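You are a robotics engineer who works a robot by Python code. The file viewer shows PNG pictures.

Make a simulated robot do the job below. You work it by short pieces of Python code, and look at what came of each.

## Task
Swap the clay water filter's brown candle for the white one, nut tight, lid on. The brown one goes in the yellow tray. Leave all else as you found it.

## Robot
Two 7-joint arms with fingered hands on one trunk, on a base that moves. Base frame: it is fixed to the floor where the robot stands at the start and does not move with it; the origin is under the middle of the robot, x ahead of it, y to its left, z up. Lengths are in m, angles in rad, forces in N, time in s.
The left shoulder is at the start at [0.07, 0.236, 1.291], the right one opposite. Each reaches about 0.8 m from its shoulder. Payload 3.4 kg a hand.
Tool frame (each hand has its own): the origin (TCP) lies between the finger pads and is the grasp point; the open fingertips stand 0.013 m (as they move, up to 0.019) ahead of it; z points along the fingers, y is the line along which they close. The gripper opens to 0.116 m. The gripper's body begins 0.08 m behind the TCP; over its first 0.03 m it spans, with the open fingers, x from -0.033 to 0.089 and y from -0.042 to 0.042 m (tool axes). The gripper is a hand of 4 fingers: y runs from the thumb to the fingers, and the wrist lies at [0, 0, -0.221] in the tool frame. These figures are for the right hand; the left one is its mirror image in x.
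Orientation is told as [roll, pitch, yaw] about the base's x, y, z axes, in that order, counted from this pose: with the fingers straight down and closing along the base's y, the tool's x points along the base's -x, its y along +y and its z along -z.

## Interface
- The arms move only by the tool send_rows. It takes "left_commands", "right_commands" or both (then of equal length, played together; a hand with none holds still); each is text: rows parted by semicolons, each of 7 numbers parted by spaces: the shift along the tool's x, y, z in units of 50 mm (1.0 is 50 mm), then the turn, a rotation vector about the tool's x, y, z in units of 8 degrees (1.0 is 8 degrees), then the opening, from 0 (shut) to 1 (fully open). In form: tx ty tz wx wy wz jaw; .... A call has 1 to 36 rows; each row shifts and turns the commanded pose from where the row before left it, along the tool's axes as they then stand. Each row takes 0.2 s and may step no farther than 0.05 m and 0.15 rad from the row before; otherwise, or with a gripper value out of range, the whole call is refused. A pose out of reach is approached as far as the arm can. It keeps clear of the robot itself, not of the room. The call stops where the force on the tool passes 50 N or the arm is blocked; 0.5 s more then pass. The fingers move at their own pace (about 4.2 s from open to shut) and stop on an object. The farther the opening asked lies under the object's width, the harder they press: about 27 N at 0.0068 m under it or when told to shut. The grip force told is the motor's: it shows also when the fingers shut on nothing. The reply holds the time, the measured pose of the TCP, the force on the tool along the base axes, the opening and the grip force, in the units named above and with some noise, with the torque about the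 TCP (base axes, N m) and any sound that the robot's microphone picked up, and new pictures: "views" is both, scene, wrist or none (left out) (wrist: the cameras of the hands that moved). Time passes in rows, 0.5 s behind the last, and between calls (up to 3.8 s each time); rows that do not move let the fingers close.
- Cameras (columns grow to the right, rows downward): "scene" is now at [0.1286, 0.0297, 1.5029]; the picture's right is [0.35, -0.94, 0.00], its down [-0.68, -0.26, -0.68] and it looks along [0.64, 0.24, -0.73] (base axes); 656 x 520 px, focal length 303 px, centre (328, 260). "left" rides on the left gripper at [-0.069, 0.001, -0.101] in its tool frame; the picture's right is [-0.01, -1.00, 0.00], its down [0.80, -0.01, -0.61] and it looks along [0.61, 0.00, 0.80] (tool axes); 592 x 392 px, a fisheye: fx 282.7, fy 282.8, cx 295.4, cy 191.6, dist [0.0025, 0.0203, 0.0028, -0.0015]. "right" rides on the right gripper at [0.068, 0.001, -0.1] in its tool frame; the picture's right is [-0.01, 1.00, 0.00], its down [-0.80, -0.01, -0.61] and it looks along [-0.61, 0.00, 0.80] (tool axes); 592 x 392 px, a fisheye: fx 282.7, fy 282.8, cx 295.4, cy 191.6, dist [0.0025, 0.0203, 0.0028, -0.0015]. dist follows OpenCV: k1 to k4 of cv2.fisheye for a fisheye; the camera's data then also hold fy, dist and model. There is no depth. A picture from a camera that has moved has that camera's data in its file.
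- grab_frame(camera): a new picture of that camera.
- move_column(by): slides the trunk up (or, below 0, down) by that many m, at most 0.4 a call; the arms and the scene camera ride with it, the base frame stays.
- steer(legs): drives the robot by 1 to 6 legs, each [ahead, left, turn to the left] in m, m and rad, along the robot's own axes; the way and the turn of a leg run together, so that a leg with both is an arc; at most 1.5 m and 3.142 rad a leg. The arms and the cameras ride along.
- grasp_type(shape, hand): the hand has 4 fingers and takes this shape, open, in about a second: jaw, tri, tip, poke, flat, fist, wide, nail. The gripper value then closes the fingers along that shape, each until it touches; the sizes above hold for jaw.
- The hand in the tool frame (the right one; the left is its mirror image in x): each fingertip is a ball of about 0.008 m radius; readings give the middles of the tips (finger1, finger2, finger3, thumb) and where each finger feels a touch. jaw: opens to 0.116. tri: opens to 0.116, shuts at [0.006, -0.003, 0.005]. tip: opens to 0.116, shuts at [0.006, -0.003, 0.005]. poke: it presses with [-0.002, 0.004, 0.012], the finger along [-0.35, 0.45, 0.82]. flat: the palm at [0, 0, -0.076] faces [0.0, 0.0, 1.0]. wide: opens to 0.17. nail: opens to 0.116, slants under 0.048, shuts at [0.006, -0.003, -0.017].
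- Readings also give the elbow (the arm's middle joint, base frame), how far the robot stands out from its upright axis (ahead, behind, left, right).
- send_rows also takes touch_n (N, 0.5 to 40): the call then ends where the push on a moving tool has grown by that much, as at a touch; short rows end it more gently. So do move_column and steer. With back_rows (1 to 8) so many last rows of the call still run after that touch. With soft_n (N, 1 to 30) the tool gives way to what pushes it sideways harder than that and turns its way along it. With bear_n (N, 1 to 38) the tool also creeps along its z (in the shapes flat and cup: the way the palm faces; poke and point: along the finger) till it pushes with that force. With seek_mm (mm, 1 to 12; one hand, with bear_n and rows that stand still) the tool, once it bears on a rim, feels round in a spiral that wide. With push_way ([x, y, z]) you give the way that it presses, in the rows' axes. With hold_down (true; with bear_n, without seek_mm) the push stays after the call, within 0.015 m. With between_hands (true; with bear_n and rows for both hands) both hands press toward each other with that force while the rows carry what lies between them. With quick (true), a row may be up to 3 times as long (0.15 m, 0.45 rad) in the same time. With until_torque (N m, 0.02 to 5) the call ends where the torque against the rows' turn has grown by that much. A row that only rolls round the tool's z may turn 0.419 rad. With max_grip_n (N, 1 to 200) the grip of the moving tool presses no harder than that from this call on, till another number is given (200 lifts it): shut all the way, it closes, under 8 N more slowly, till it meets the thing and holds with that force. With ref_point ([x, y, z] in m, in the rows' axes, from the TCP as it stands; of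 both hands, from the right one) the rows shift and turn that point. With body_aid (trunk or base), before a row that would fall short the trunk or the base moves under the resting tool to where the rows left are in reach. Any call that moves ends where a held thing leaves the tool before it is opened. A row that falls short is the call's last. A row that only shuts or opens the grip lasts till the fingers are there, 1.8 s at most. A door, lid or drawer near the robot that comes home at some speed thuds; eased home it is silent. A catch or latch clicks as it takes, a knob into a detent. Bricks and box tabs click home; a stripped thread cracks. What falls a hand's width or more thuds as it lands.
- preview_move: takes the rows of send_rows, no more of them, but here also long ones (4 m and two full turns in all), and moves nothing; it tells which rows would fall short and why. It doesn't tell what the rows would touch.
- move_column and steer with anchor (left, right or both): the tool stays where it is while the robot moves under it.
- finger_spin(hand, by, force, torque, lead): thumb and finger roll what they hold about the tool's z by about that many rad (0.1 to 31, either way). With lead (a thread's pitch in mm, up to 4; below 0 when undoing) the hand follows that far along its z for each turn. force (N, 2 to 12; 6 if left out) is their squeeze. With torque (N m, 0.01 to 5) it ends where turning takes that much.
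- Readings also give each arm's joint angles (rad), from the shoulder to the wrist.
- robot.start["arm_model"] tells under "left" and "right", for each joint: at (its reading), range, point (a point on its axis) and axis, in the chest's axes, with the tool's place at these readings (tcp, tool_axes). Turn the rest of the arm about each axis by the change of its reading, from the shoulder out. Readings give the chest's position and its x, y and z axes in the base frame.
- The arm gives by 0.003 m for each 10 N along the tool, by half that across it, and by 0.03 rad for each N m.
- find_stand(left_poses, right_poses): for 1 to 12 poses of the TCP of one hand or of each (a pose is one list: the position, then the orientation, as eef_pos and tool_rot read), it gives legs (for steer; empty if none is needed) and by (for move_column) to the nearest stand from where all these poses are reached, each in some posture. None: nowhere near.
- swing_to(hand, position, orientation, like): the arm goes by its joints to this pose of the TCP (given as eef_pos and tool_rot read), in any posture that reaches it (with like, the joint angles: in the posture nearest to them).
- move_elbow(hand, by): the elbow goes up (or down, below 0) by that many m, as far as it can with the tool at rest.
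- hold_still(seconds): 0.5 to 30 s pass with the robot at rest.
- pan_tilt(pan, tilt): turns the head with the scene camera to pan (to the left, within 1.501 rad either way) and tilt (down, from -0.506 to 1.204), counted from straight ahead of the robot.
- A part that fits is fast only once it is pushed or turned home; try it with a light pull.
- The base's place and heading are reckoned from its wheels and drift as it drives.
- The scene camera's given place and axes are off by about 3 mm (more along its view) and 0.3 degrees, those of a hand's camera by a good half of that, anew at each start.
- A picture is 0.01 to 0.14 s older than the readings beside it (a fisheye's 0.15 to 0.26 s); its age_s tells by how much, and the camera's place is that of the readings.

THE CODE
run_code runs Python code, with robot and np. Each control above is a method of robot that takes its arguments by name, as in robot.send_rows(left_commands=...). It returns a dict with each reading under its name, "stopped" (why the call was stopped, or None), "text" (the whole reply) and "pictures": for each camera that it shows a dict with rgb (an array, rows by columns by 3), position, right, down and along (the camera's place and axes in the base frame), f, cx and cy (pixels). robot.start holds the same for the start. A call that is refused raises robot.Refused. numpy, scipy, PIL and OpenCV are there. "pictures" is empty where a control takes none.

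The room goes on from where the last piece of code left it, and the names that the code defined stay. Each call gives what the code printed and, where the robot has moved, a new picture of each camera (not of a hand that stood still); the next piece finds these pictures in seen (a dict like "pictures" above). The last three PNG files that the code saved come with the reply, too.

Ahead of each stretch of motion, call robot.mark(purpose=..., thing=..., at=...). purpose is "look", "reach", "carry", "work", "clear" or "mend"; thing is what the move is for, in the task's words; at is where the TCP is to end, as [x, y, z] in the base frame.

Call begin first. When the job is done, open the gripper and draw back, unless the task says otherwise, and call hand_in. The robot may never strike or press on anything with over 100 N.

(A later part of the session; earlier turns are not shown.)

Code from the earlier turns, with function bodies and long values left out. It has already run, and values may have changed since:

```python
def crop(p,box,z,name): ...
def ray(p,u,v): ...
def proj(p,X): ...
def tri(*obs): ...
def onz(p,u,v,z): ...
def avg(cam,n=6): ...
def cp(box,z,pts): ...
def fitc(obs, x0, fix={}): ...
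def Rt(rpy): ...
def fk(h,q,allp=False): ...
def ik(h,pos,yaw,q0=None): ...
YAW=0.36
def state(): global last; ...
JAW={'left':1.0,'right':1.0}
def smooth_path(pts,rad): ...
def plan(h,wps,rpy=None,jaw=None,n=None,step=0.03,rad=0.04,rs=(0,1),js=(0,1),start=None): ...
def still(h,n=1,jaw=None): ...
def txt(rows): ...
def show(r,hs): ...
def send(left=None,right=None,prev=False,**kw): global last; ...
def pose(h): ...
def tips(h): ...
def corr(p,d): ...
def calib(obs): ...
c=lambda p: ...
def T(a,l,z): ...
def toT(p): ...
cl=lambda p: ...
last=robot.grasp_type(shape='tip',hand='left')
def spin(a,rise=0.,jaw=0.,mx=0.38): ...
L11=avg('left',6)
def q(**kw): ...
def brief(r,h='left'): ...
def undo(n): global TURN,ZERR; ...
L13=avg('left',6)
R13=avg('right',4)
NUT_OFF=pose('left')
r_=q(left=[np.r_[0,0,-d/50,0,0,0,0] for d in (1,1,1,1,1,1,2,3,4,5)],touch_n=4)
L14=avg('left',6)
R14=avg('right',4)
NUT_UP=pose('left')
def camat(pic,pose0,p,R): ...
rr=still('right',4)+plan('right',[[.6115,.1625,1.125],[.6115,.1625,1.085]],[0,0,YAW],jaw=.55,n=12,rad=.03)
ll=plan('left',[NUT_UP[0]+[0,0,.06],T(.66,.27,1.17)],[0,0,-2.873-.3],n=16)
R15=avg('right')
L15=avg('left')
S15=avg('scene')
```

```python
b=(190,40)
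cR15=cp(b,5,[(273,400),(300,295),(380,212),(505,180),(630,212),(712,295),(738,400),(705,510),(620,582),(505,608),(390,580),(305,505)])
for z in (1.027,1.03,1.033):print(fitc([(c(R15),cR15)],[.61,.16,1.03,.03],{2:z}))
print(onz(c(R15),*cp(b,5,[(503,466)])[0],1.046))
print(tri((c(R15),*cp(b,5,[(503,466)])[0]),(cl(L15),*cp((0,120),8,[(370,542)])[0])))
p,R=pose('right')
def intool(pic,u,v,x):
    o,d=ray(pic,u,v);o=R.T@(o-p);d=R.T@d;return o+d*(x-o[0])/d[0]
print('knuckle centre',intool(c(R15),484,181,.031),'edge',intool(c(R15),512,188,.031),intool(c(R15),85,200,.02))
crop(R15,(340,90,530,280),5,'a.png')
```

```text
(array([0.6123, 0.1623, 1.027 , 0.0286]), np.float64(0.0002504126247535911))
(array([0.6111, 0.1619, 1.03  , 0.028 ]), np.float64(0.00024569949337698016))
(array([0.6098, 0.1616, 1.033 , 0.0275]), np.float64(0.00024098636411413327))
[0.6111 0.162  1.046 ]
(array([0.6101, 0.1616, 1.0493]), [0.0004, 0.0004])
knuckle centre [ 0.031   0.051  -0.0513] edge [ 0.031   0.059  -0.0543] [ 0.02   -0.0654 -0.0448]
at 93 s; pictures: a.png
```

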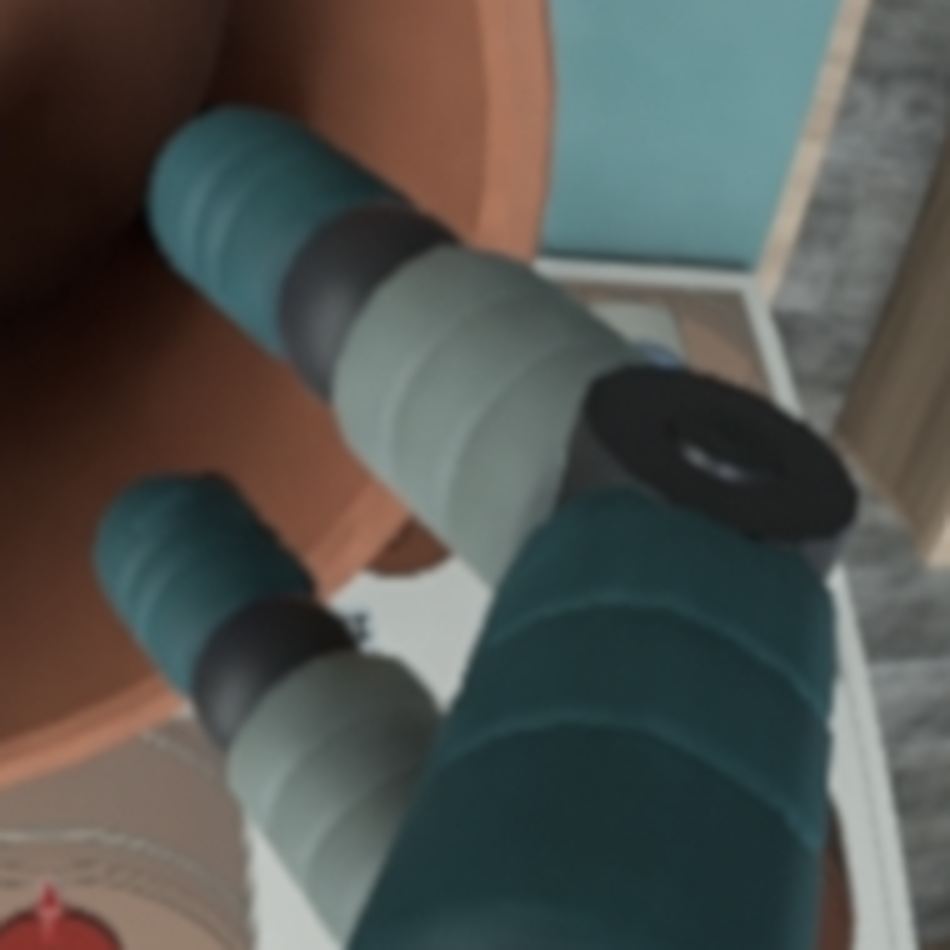

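```python
tgt=[0.6115,0.1620,1.015]
robot.mark(purpose="reach",thing="brown candle",at=tgt)
send(right=plan('right',[tgt],[0,0,YAW],jaw=.5,n=6)+still('right',3,0),max_grip_n=15)
R16=avg('right');L16=avg('left');S16=avg('scene');r16=last
crop(R16,(190,60,400,270),5,'a.png')
```

```text
t 96.3 stopped: None
  right_eef_pos: [0.6101, 0.1605, 1.0147]
  right_tool_rot: [-0.003, 0.0, 0.362]
  right_contact_force: [0.4, 0.3, 0.2]
  right_mean force: [-0.05, 0.13, 0.39]
  right_wrist_torque: [0.03, -0.02, 0.01]
  right_gripper_width: 0.038
  right_finger_force: 10.6
  right_shape: jaw
  right_fingertips: [[0.0191, 0.0272, 0.0042], [-0.0191, 0.0261, 0.004], [-0.0185, -0.025, 0.0043], [0.0185, -0.026, 0.0038]]
  right_touch: [[0.0145, 0.0227, 0.0038], [-0.0147, 0.0216, 0.0044], [-0.0156, -0.0213, 0.0045], [0.0154, -0.021, 0.0042]]
  right_joint angles: [1.201, 0.41, -1.508, 1.709, 1.22, -1.532, -0.278]
  right_elbow: [0.606, -0.1442, 1.2586]
  right joints allow a turn about the tool's z of: [3.665, -2.793]
  chest position: [0.2022, 0.0461, 1.3524]
at 96 s; pictures: scene, right, a.png
```

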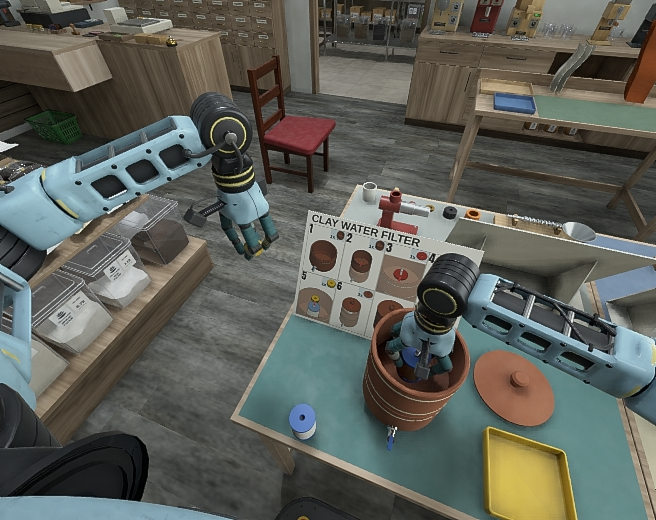

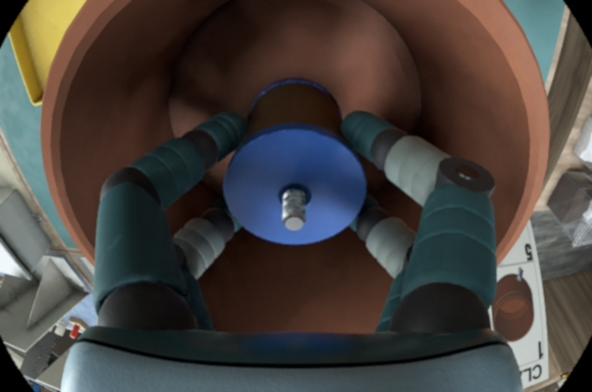

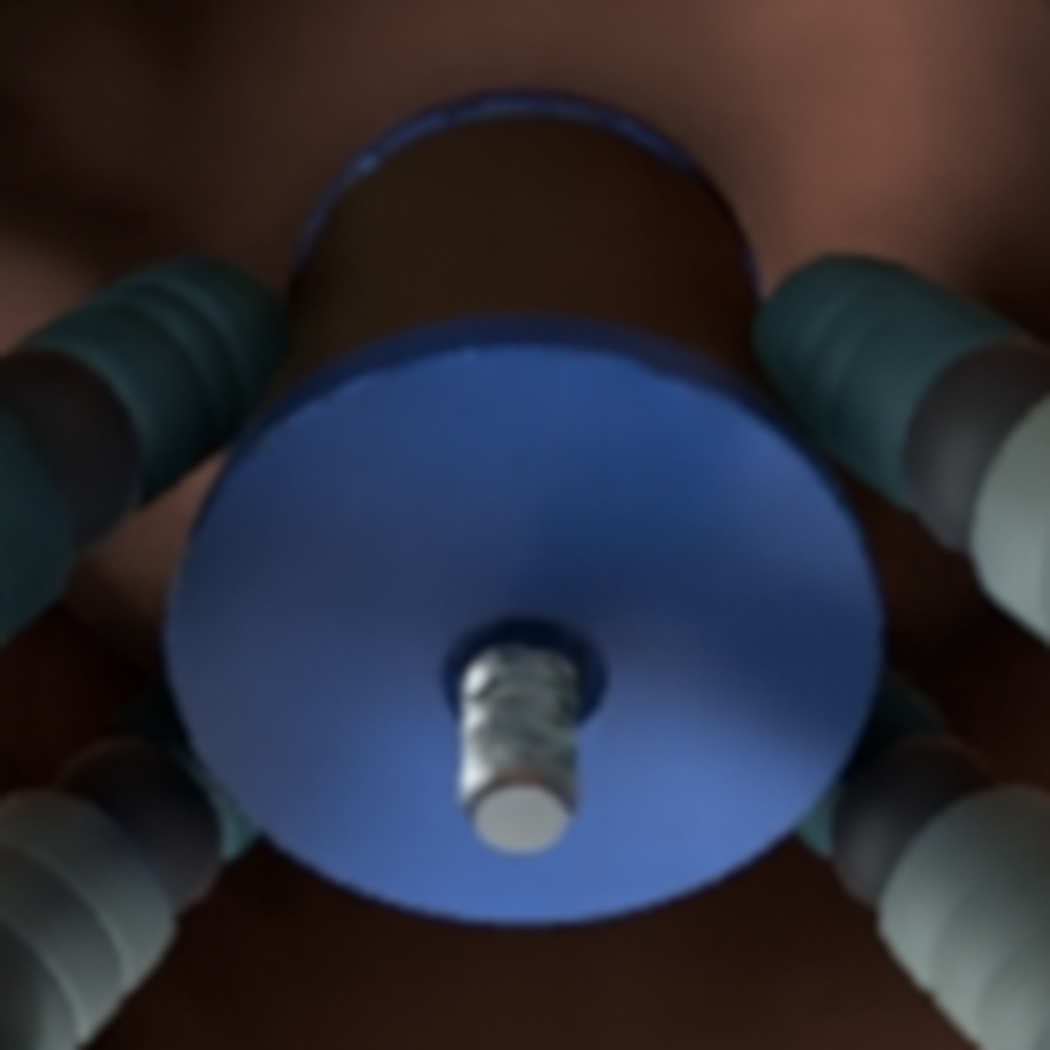

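```python
BG=pose('right');tgt=BG[0]+[0,0,.097]
robot.mark(purpose="carry",thing="brown candle",at=tgt.tolist())
send(right=plan('right',[tgt],n=14),touch_n=10)
R17=avg('right');L17=avg('left');S17=avg('scene');r17=last
crop(R17,(190,60,400,270),5,'a.png');crop(L17,(0,120,120,260),8,'b.png');crop(S17,(360,295,480,415),8,'c.png')
```

```text
t 101.0 stopped: None
  right_eef_pos: [0.6119, 0.1613, 1.1123]
  right_tool_rot: [-0.003, 0.0, 0.362]
  right_contact_force: [-0.4, 0.1, -1.7]
  right_wrist_torque: [0.01, 0.01, -0.02]
  right_gripper_width: 0.0375
  right_finger_force: 15.3
  right_shape: jaw
  right_fingertips: [[0.0188, 0.0263, 0.0042], [-0.0187, 0.0254, 0.0038], [-0.0185, -0.025, 0.0043], [0.0185, -0.026, 0.0038]]
  right_touch: [[0.0147, 0.0233, 0.0042], [-0.0151, 0.0206, 0.0034], [-0.015, -0.0212, 0.004], [0.0155, -0.0214, 0.0035]]
  right_joint angles: [1.332, 0.419, -1.368, 1.785, 1.374, -1.717, -0.241]
  right_elbow: [0.6168, -0.1446, 1.2968]
  right joints allow a turn about the tool's z of: [3.316, -2.618]
  chest position: [0.2023, 0.0462, 1.3524]
at 101 s; pictures: scene, right, a.png, b.png, c.png
```

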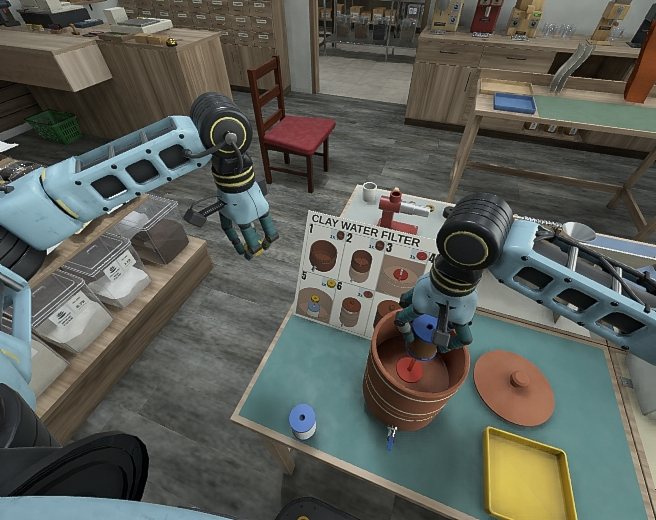

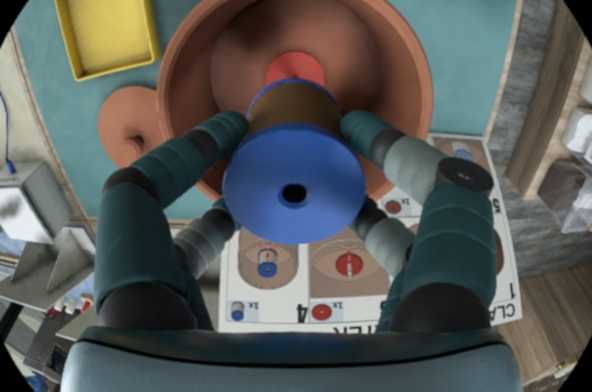

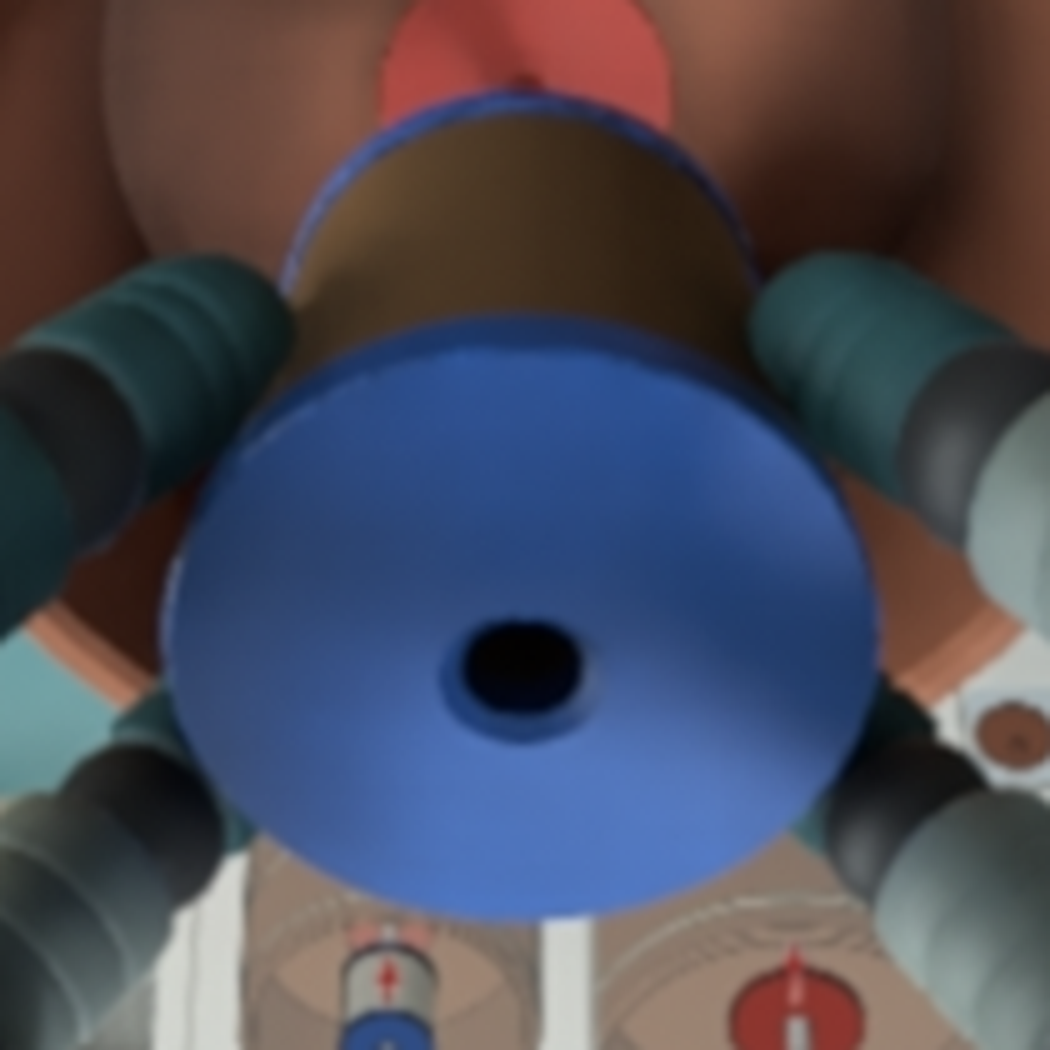

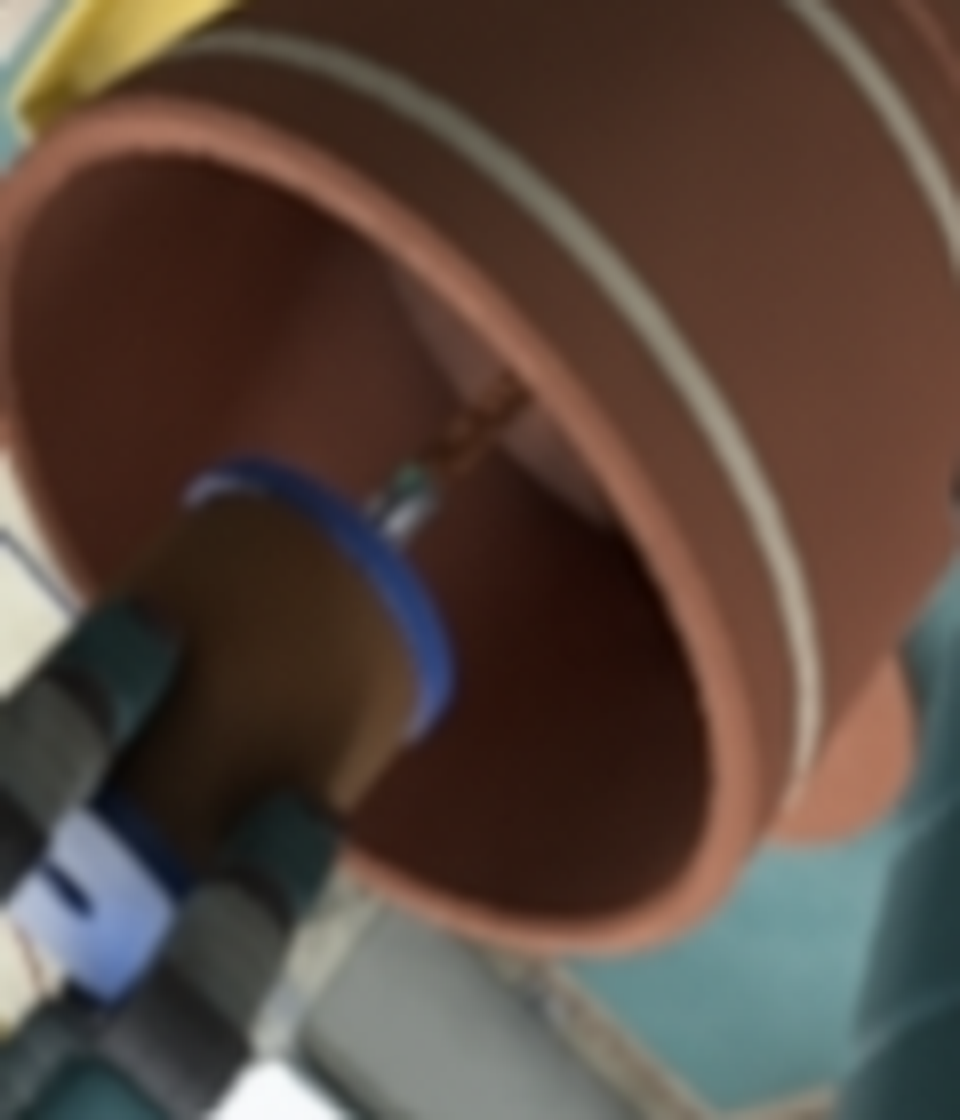

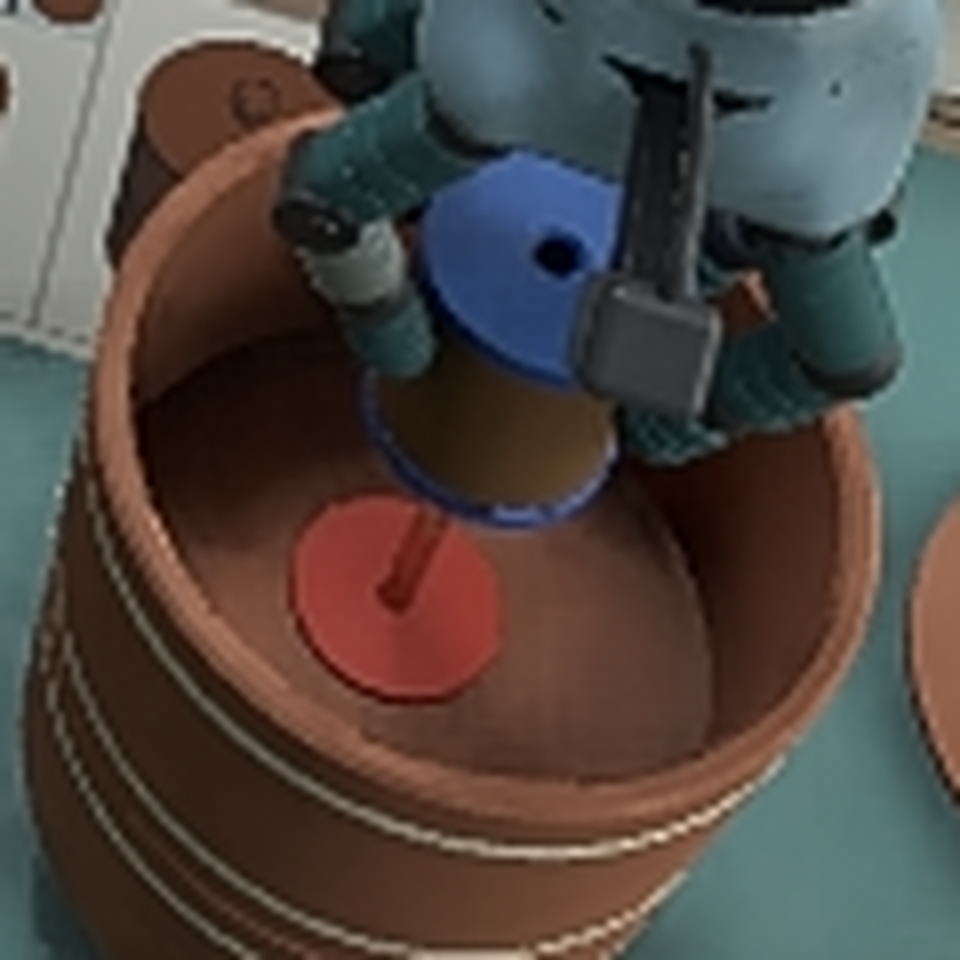

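```python
BUP=pose('right')
cs=[toT(onz(S17,u,v,.848)) for u,v in [(484,428),(566,450)]]+[toT(onz(c(R17),u,v,.848)) for u,v in [(76,80),(156,63)]]+[toT(onz(cl(L11),u,v,.848)) for u,v in [(58,114),(20,22)]]
print(np.array(cs))
tc=np.array([cs[0][0]/2+cs[1][0]/2-0.075,(cs[0][1]+cs[1][1])/2]);print(tc)
assert abs(tc[0]-.55)<.025 and abs(tc[1]+.33)<.025
robot.mark(purpose="carry",thing="brown candle",at=T(*tc,.878).tolist())
p=BUP[0]
rows=plan('right',[p+[0,0,.03],T(*tc,1.14),T(*tc,.897)],[0,0,YAW],step=.028,rad=[.025,.10])
r_=q(right=rows);brief(r_,'right')
if r_['stopped'] is None:
    r_=q(right=[np.r_[0,0,.003/.05,0,0,0,0]]*11,touch_n=3);brief(r_,'right')
```

```text
[[ 0.6155 -0.25    0.848 ]
 [ 0.6309 -0.4076  0.848 ]
 [ 0.6213 -0.4032  0.848 ]
 [ 0.62   -0.253   0.848 ]
 [ 0.6249 -0.397   0.848 ]
 [ 0.4858 -0.4086  0.848 ]]
[ 0.5482 -0.3288]
106.3 None [0.6278, -0.1114, 0.8965] [0.001, 0.001, 0.36] F [0.3, 0.6, -1.9] T [0.01, 0.01, -0.03] y [0.0263, 0.0254, -0.025, -0.026] g 15.5 q7 -0.679 []
108.6 stopped in row 9 (right hand): the force on the tool changed by as much as was asked; the commanded pose now lies on the row's line, as far along as the tool got [0.6288, -0.1113, 0.8776] [0.001, 0.003, 0.36] F [-1.3, 0.3, -0.1] T [-0.03, 0.0, -0.01] y [0.0263, 0.0254, -0.025, -0.026] g 14.8 q7 -0.684 ["stopped in row 9 (right hand): the force on the tool changed by as much as was asked; the commanded pose now lies on the row's line, as far along as the tool got"]
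at 109 s; pictures: scene, right
```

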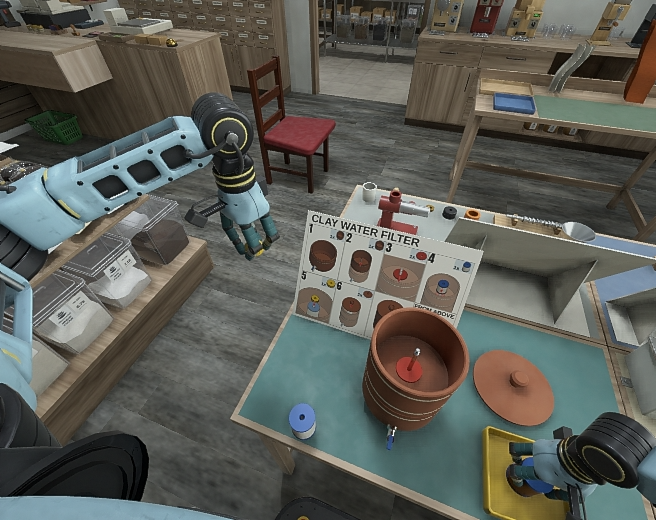

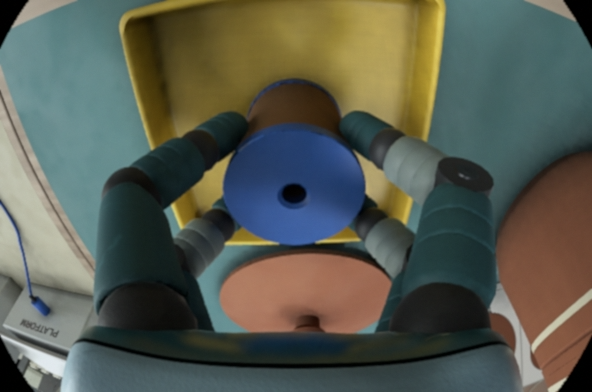

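```python
S18=avg('scene');L18=avg('left')
W=np.array([0.4145,0.279,0.943])
p,_=pose('right')
JAW_=JAW['right'];JAW['right']=.55
rowsW=plan('right',[p+[0,0,.225],[W[0],W[1],1.11],W],[0,0,YAW],step=.036,rad=[.13,.11]);JAW['right']=JAW_
print(len(rowsW));send(right=rowsW,prev=True)
C=np.array(last['chest position']);CA=np.array(last['chest axes'])
qq=np.array(last['right_joint angles'])
for X in [p+[0,0,.2],T(.51,-.1,1.1),[W[0],W[1],1.1],W,[W[0],W[1],.875]]:
    qq,e=ik('right',CA@(np.array(X)-C),0,qq);pts=[toT(C+CA.T@k) for k in fk('right',qq,True)[2]]
    seg=np.array([pts[3]+(pts[5]-pts[3])*t for t in np.linspace(0,1,30)])
    d=np.hypot(np.maximum(0,np.hypot(seg[:,0]-.628,seg[:,1]+.065)-.089),np.maximum(0,seg[:,2]-1.056)).min()
    print(qq.round(2),round(e,3),pts[3],d)
```

```text
21
every row is in reach
right fingertips at the last pose, as now bent (base frame): [[0.388, 0.297, 0.939], [0.424, 0.309, 0.94], [0.441, 0.263, 0.939], [0.406, 0.248, 0.939]]
[ 1.11  1.44 -1.29  2.3   1.41 -1.48 -0.72] 0.0 [ 0.3289 -0.5361  1.3312] 0.3053928178881796
[ 1.24  0.61 -1.39  2.28  1.35 -1.73  0.06] 0.0 [ 0.4985 -0.4015  1.278 ] 0.26453612337567106
[ 1.28 -0.2  -1.47  1.62  1.29 -1.73  0.21] 0.0 [ 0.522  -0.1863  1.2798] 0.23421538008674714
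[ 1.06 -0.2  -1.75  1.4   1.09 -1.43  0.12] 0.0 [ 0.496  -0.1861  1.2195] 0.1437447222192639
[ 0.95 -0.25 -1.84  1.2   1.03 -1.29  0.04] 0.0 [ 0.4749 -0.1746  1.1951] 0.10618161266047207
at 109 s; pictures: scene
```

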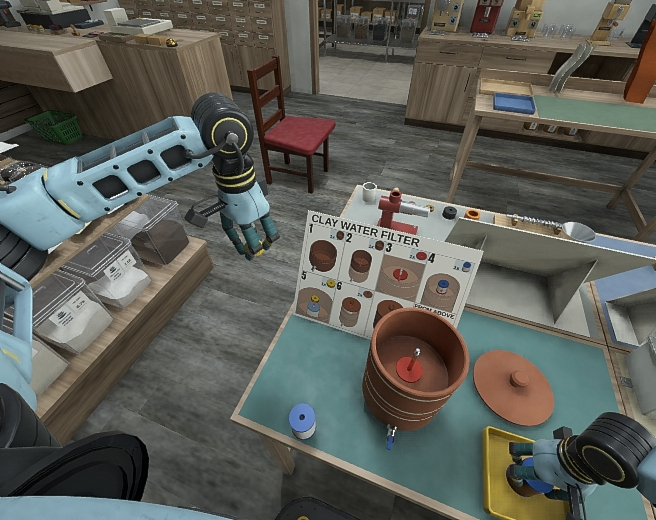

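```python
robot.mark(purpose="clear",thing="brown candle",at=(p+[0,0,.08]).tolist())
r_=q(right=still('right',1,.55));brief(r_,'right')
robot.mark(purpose="reach",thing="white candle",at=W.tolist())
send(right=rowsW)
R19=avg('right')
crop(R19,(190,40,400,230),5,'a.png')
```

```text
109.8 None [0.6283, -0.1112, 0.8774] [0.001, 0.001, 0.36] F [0.03, 0.27, -0.18] T [-0.01, 0.0, 0.0] y [0.04, 0.0405, -0.0401, -0.0402] g 0.0 q7 -0.682 []
t 115.3 stopped: None
  right_eef_pos: [0.4146, 0.2801, 0.9436]
  right_tool_rot: [0.005, 0.0, 0.36]
  right_contact_force: [0.0, -0.5, 0.0]
  right_wrist_torque: [0.0, 0.0, -0.03]
  right_gripper_width: 0.0639
  right_finger_force: 0.1
  right_shape: jaw
  right_fingertips: [[0.0195, 0.04, 0.0035], [-0.0191, 0.0401, 0.0049], [-0.0189, -0.0401, 0.0054], [0.0195, -0.0402, 0.0049]]
  right_joint angles: [1.079, -0.187, -1.768, 1.443, 1.096, -1.419, 0.147]
  right_elbow: [0.5341, -0.001, 1.2229]
  right joints allow a turn about the tool's z of: [3.142, -3.142]
  chest position: [0.201, 0.0469, 1.3534]
at 115 s; pictures: scene, right, a.png
```

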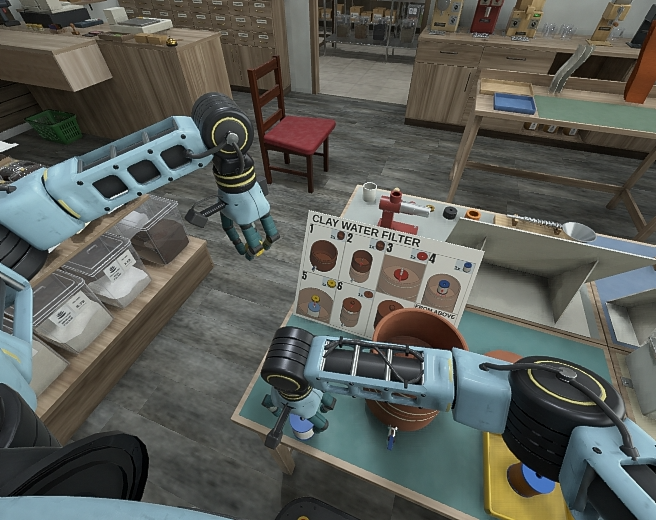

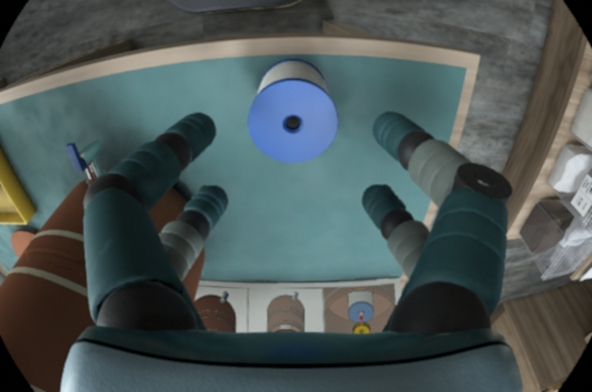

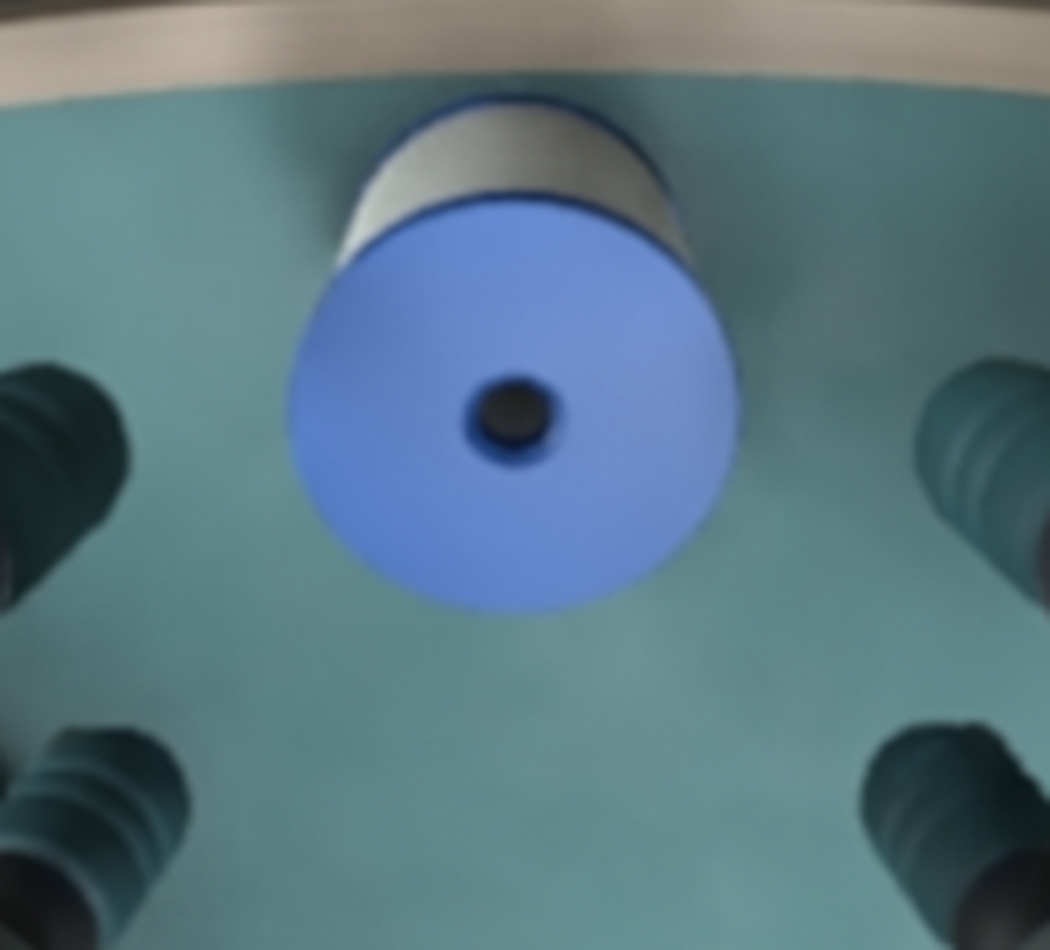

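```python
b=(190,40)
cR19=cp(b,5,[(288,412),(315,308),(392,228),(515,198),(638,228),(716,310),(742,412),(710,520),(630,590),(515,615),(400,588),(320,518)])
print(fitc([(c(R19),cR19)],[.41,.28,.89,.028],{3:.028}),fitc([(c(R15),cR15)],[.61,.16,1.03,.028],{3:.028}))
bw=cp(b,5,[(365,187),(400,138),(455,103),(518,93),(585,105),(640,145),(675,200)]);bb=cp(b,5,[(352,180),(390,125),(445,90),(510,80),(580,92),(635,130),(675,190)])
for z in (.885,.888,.891):print(fitc([(c(R19),cR19)],[.41,.28,.89,.028],{2:z})[0],fitc([(c(R19),bw)],[.41,.28,.89,.028],{2:z-.07,3:.028})[0])
print(fitc([(c(R15),bb)],[.61,.16,.96,.028],{2:.96,3:.028})[0])
```

```text
(array([0.4164, 0.2806, 0.8869, 0.028 ]), np.float64(0.00033197437947283734)) (array([0.611 , 0.1619, 1.0302, 0.028 ]), np.float64(0.00024592693733024515))
[0.4172 0.2808 0.885  0.0283] [0.4172 0.2809 0.815  0.028 ]
[0.416  0.2804 0.888  0.0278] [0.4168 0.2807 0.818  0.028 ]
[0.4147 0.28   0.891  0.0273] [0.4163 0.2805 0.821  0.028 ]
[0.6115 0.1617 0.96   0.028 ]
at 115 s; pictures: none, as the robot has not moved
```

```python
tgt=[0.4166,0.2807,0.872]
robot.mark(purpose="reach",thing="white candle",at=tgt)
send(right=plan('right',[tgt],[0,0,YAW],jaw=.5,n=6)+still('right',4,0),max_grip_n=15)
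R20=avg('right');r20=last
crop(R20,(190,60,400,270),5,'a.png')
```

```text
t 118.8 stopped: None
  right_eef_pos: [0.4169, 0.2797, 0.8717]
  right_tool_rot: [-0.006, -0.001, 0.356]
  right_contact_force: [-0.8, -0.2, 0.3]
  right_mean force: [-0.13, -0.22, -0.07]
  right_wrist_torque: [-0.01, 0.02, 0.0]
  right_gripper_width: 0.0367
  right_finger_force: 14.6
  right_shape: jaw
  right_fingertips: [[0.0191, 0.0258, 0.0038], [-0.0191, 0.0256, 0.0046], [-0.0186, -0.0247, 0.0041], [0.0194, -0.0244, 0.0037]]
  right_touch: [[0.015, 0.0225, 0.0042], [-0.0148, 0.0223, 0.0044], [-0.0155, -0.0219, 0.003], [0.0156, -0.0203, 0.0039]]
  right_joint angles: [0.949, -0.243, -1.857, 1.211, 1.025, -1.283, 0.058]
  right_elbow: [0.5109, 0.0036, 1.1958]
  right joints allow a turn about the tool's z of: [2.443, -3.142]
  chest position: [0.201, 0.0471, 1.3533]
at 119 s; pictures: scene, right, a.png
```

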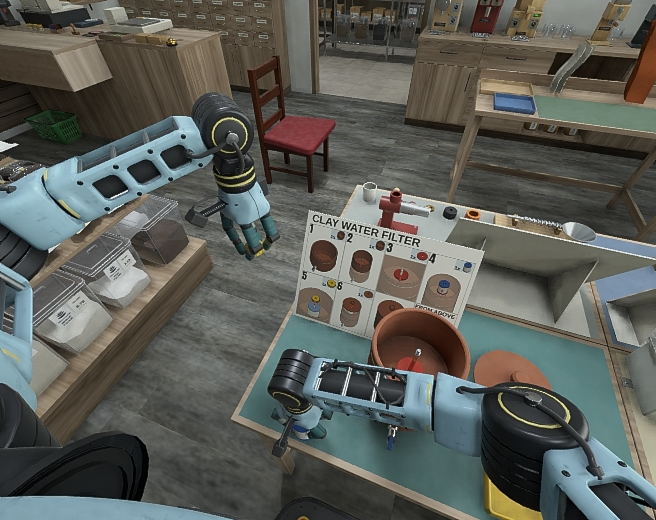

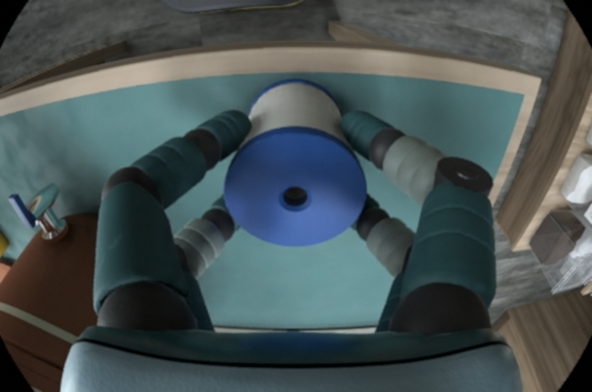

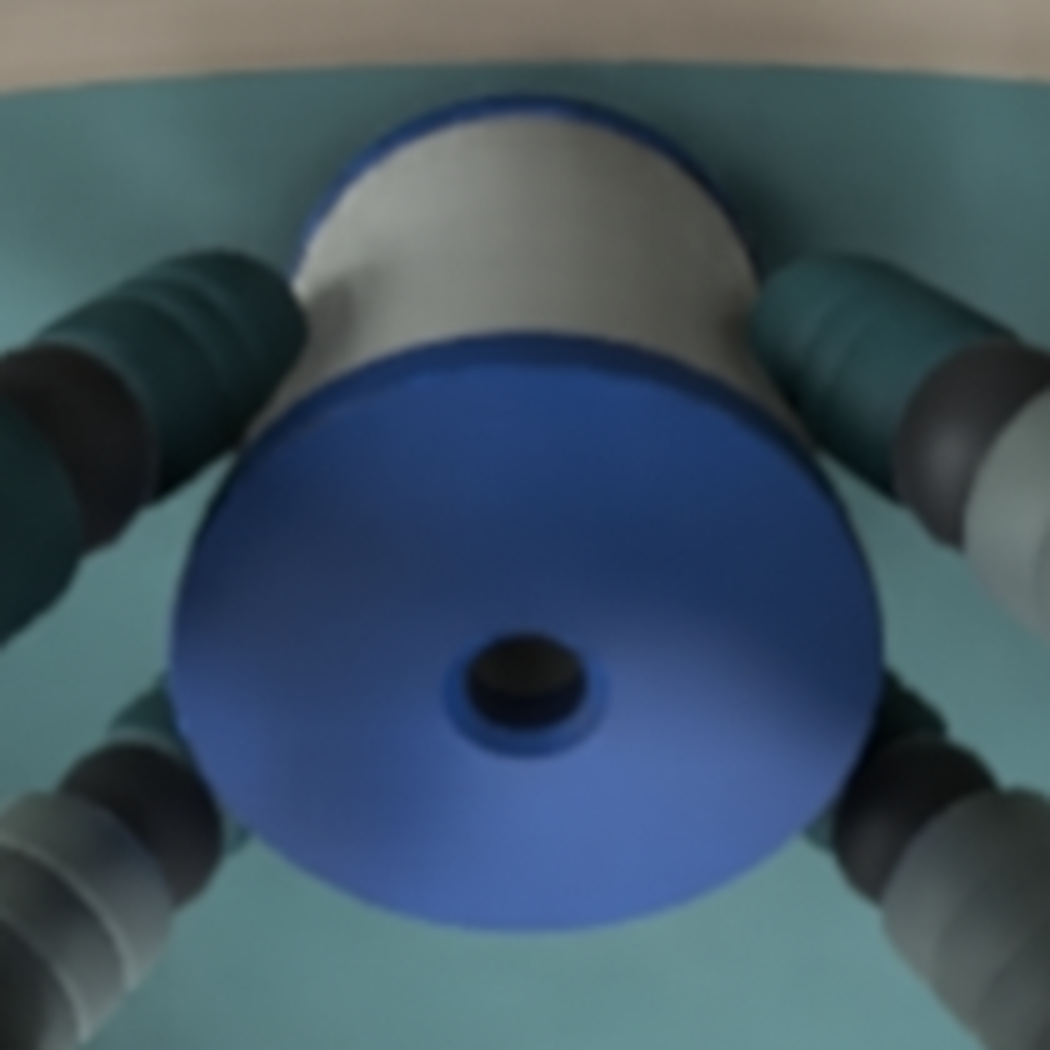

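```python
p,_=pose('right');tgt=np.array([0.6112,0.1612,1.1123])
robot.mark(purpose="carry",thing="white candle",at=tgt.tolist())
send(right=plan('right',[[p[0],p[1],1.145],[tgt[0],tgt[1],1.145],tgt],[-0.003,0,0.362],step=.028,rad=[.09,.028]))
R21=avg('right');L21=avg('left');S21=avg('scene');r21=last
crop(R21,(190,60,400,270),5,'a.png');crop(L21,(0,120,120,260),8,'b.png');crop(S21,(360,295,480,415),8,'c.png')
```

```text
t 123.1 stopped: None
  right_eef_pos: [0.6109, 0.1596, 1.1111]
  right_tool_rot: [-0.003, 0.0, 0.357]
  right_contact_force: [0.9, 0.3, -2.4]
  right_wrist_torque: [0.0, 0.03, -0.01]
  right_gripper_width: 0.0371
  right_finger_force: 15.2
  right_shape: jaw
  right_fingertips: [[0.0191, 0.0258, 0.0038], [-0.0191, 0.0256, 0.0046], [-0.0186, -0.0247, 0.0041], [0.0194, -0.0244, 0.0037]]
  right_touch: [[0.0151, 0.0227, 0.0038], [-0.0151, 0.0223, 0.0033], [-0.015, -0.0216, 0.0043], [0.0161, -0.0214, 0.0039]]
  right_joint angles: [1.342, 0.424, -1.384, 1.792, 1.382, -1.703, -0.232]
  right_elbow: [0.6151, -0.1446, 1.2978]
  right joints allow a turn about the tool's z of: [3.316, -2.618]
  chest position: [0.2019, 0.045, 1.3521]
at 123 s; pictures: scene, right, a.png, b.png, c.png
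```

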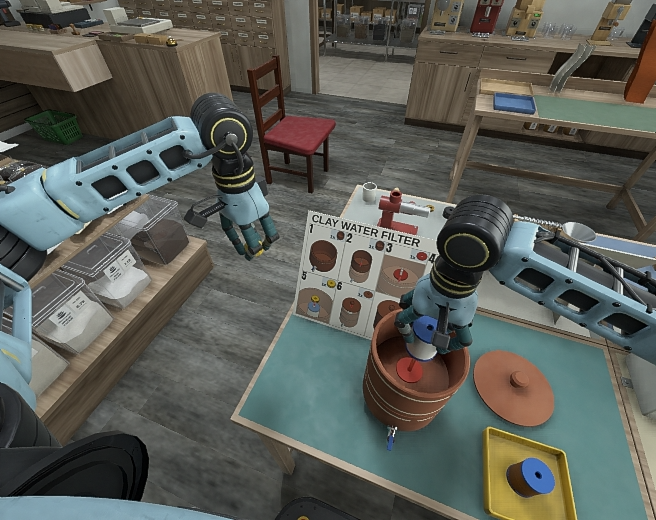

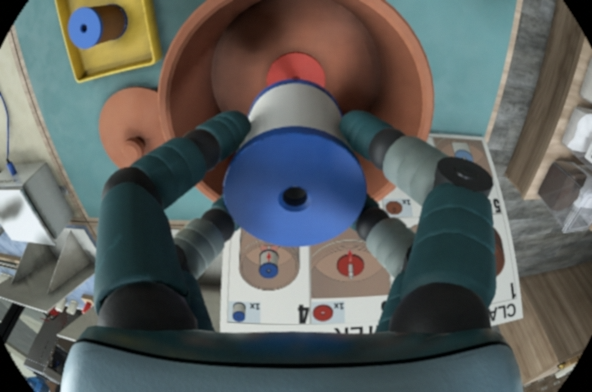

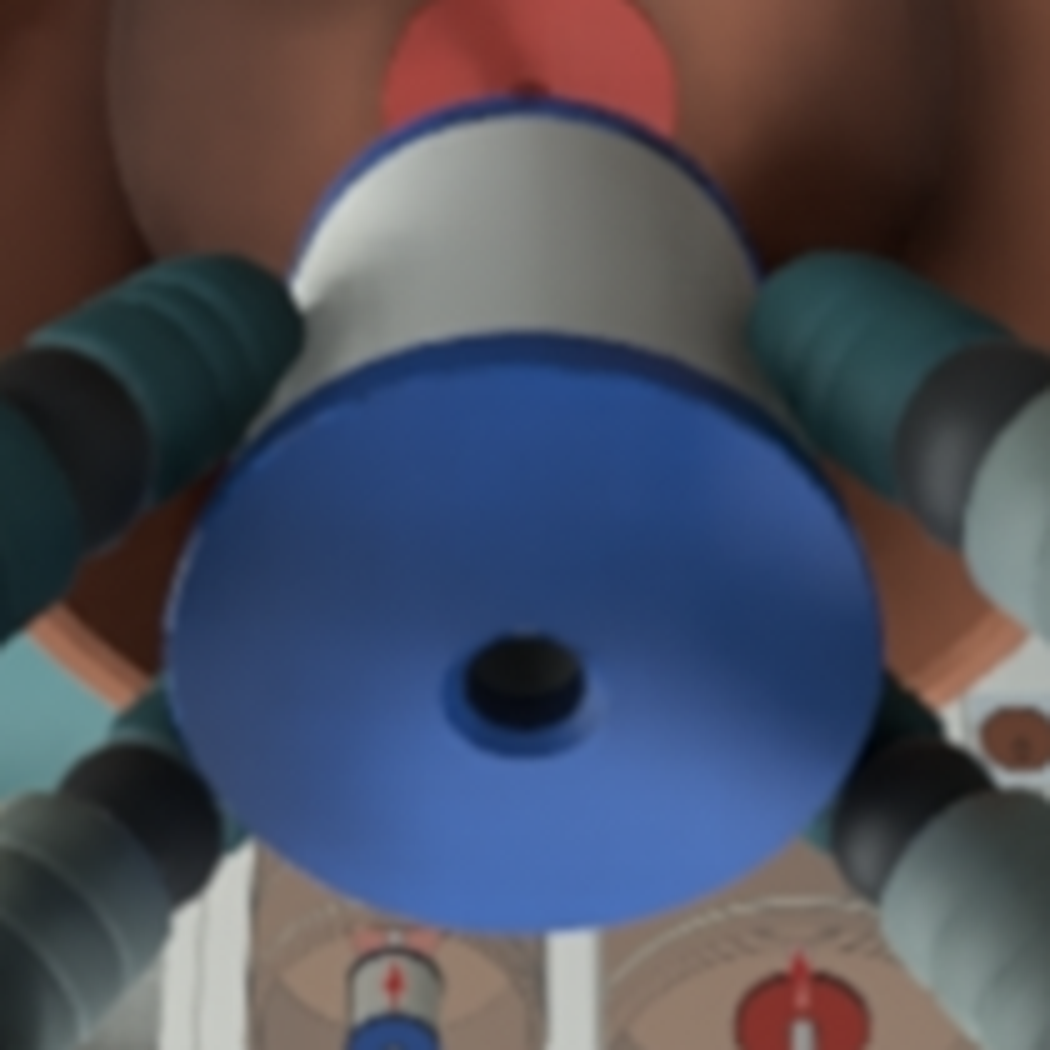

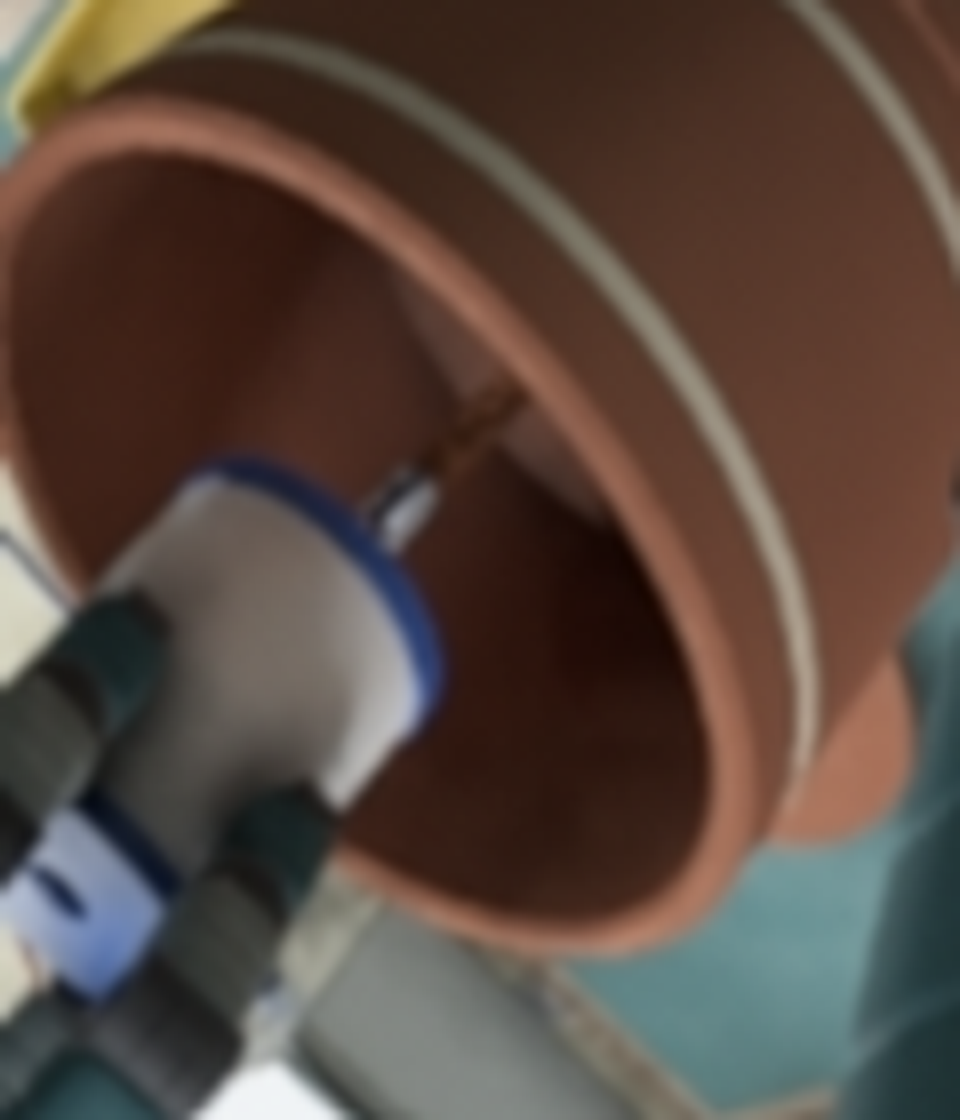

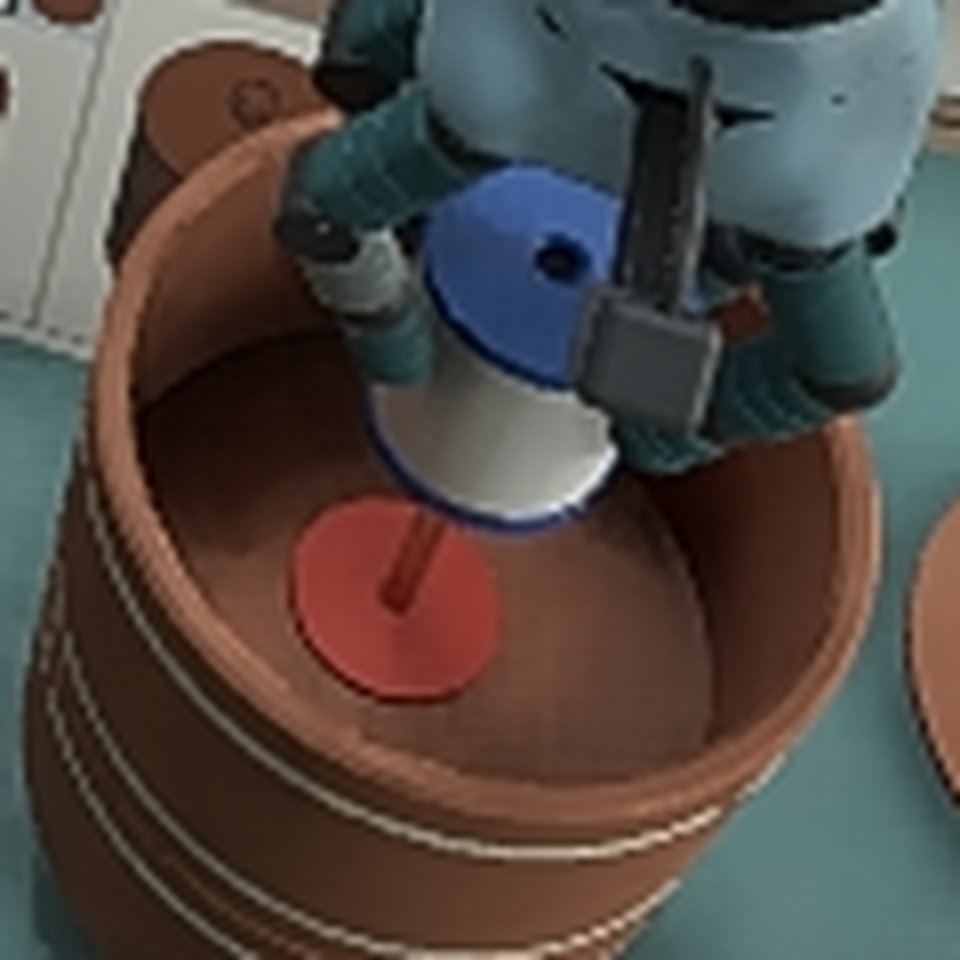

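```python
robot.mark(purpose="carry",thing="white candle",at=[0.611,0.1607,1.014])
rows=[np.r_[-.8/50,.5/50,3/50,0,0,0,0]]+[np.r_[0,0,d/50,0,0,0,0] for d in [3,3,2,2,2,3,4]+[5]*13+[4,3,3,2,2,2]]
send(right=rows,touch_n=6)
R22=avg('right');L22=avg('left')
crop(R22,(190,60,400,270),5,'a.png');crop(L22,(0,120,120,260),8,'b.png')
```

```text
t 129.1 stopped: stopped in row 27 (right hand): the force on the tool changed by as much as was asked; the commanded pose now lies on the row's line, as far along as the tool got
  right_eef_pos: [0.6104, 0.1609, 1.0143]
  right_tool_rot: [-0.005, 0.0, 0.357]
  right_contact_force: [-3.0, -0.3, -0.4]
  right_wrist_torque: [0.01, -0.01, -0.04]
  right_gripper_width: 0.0366
  right_finger_force: 15.4
  right_shape: jaw
  right_fingertips: [[0.0191, 0.0258, 0.0038], [-0.0191, 0.0256, 0.0046], [-0.0186, -0.0247, 0.0041], [0.0194, -0.0244, 0.0037]]
  right_touch: [[0.0151, 0.0217, 0.0047], [-0.0147, 0.0223, 0.0042], [-0.014, -0.0222, 0.0047], [0.0146, -0.0208, 0.0035]]
  right_joint angles: [1.201, 0.412, -1.511, 1.703, 1.22, -1.527, -0.278]
  right_elbow: [0.6083, -0.1482, 1.2593]
  right joints allow a turn about the tool's z of: [3.665, -2.793]
  chest position: [0.2006, 0.0445, 1.3534]
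  stopped in row 27 (right hand): the force on the tool changed by as much as was asked; the commanded pose now lies on the row's line, as far along as the tool got
at 129 s; pictures: scene, right, a.png, b.png
```

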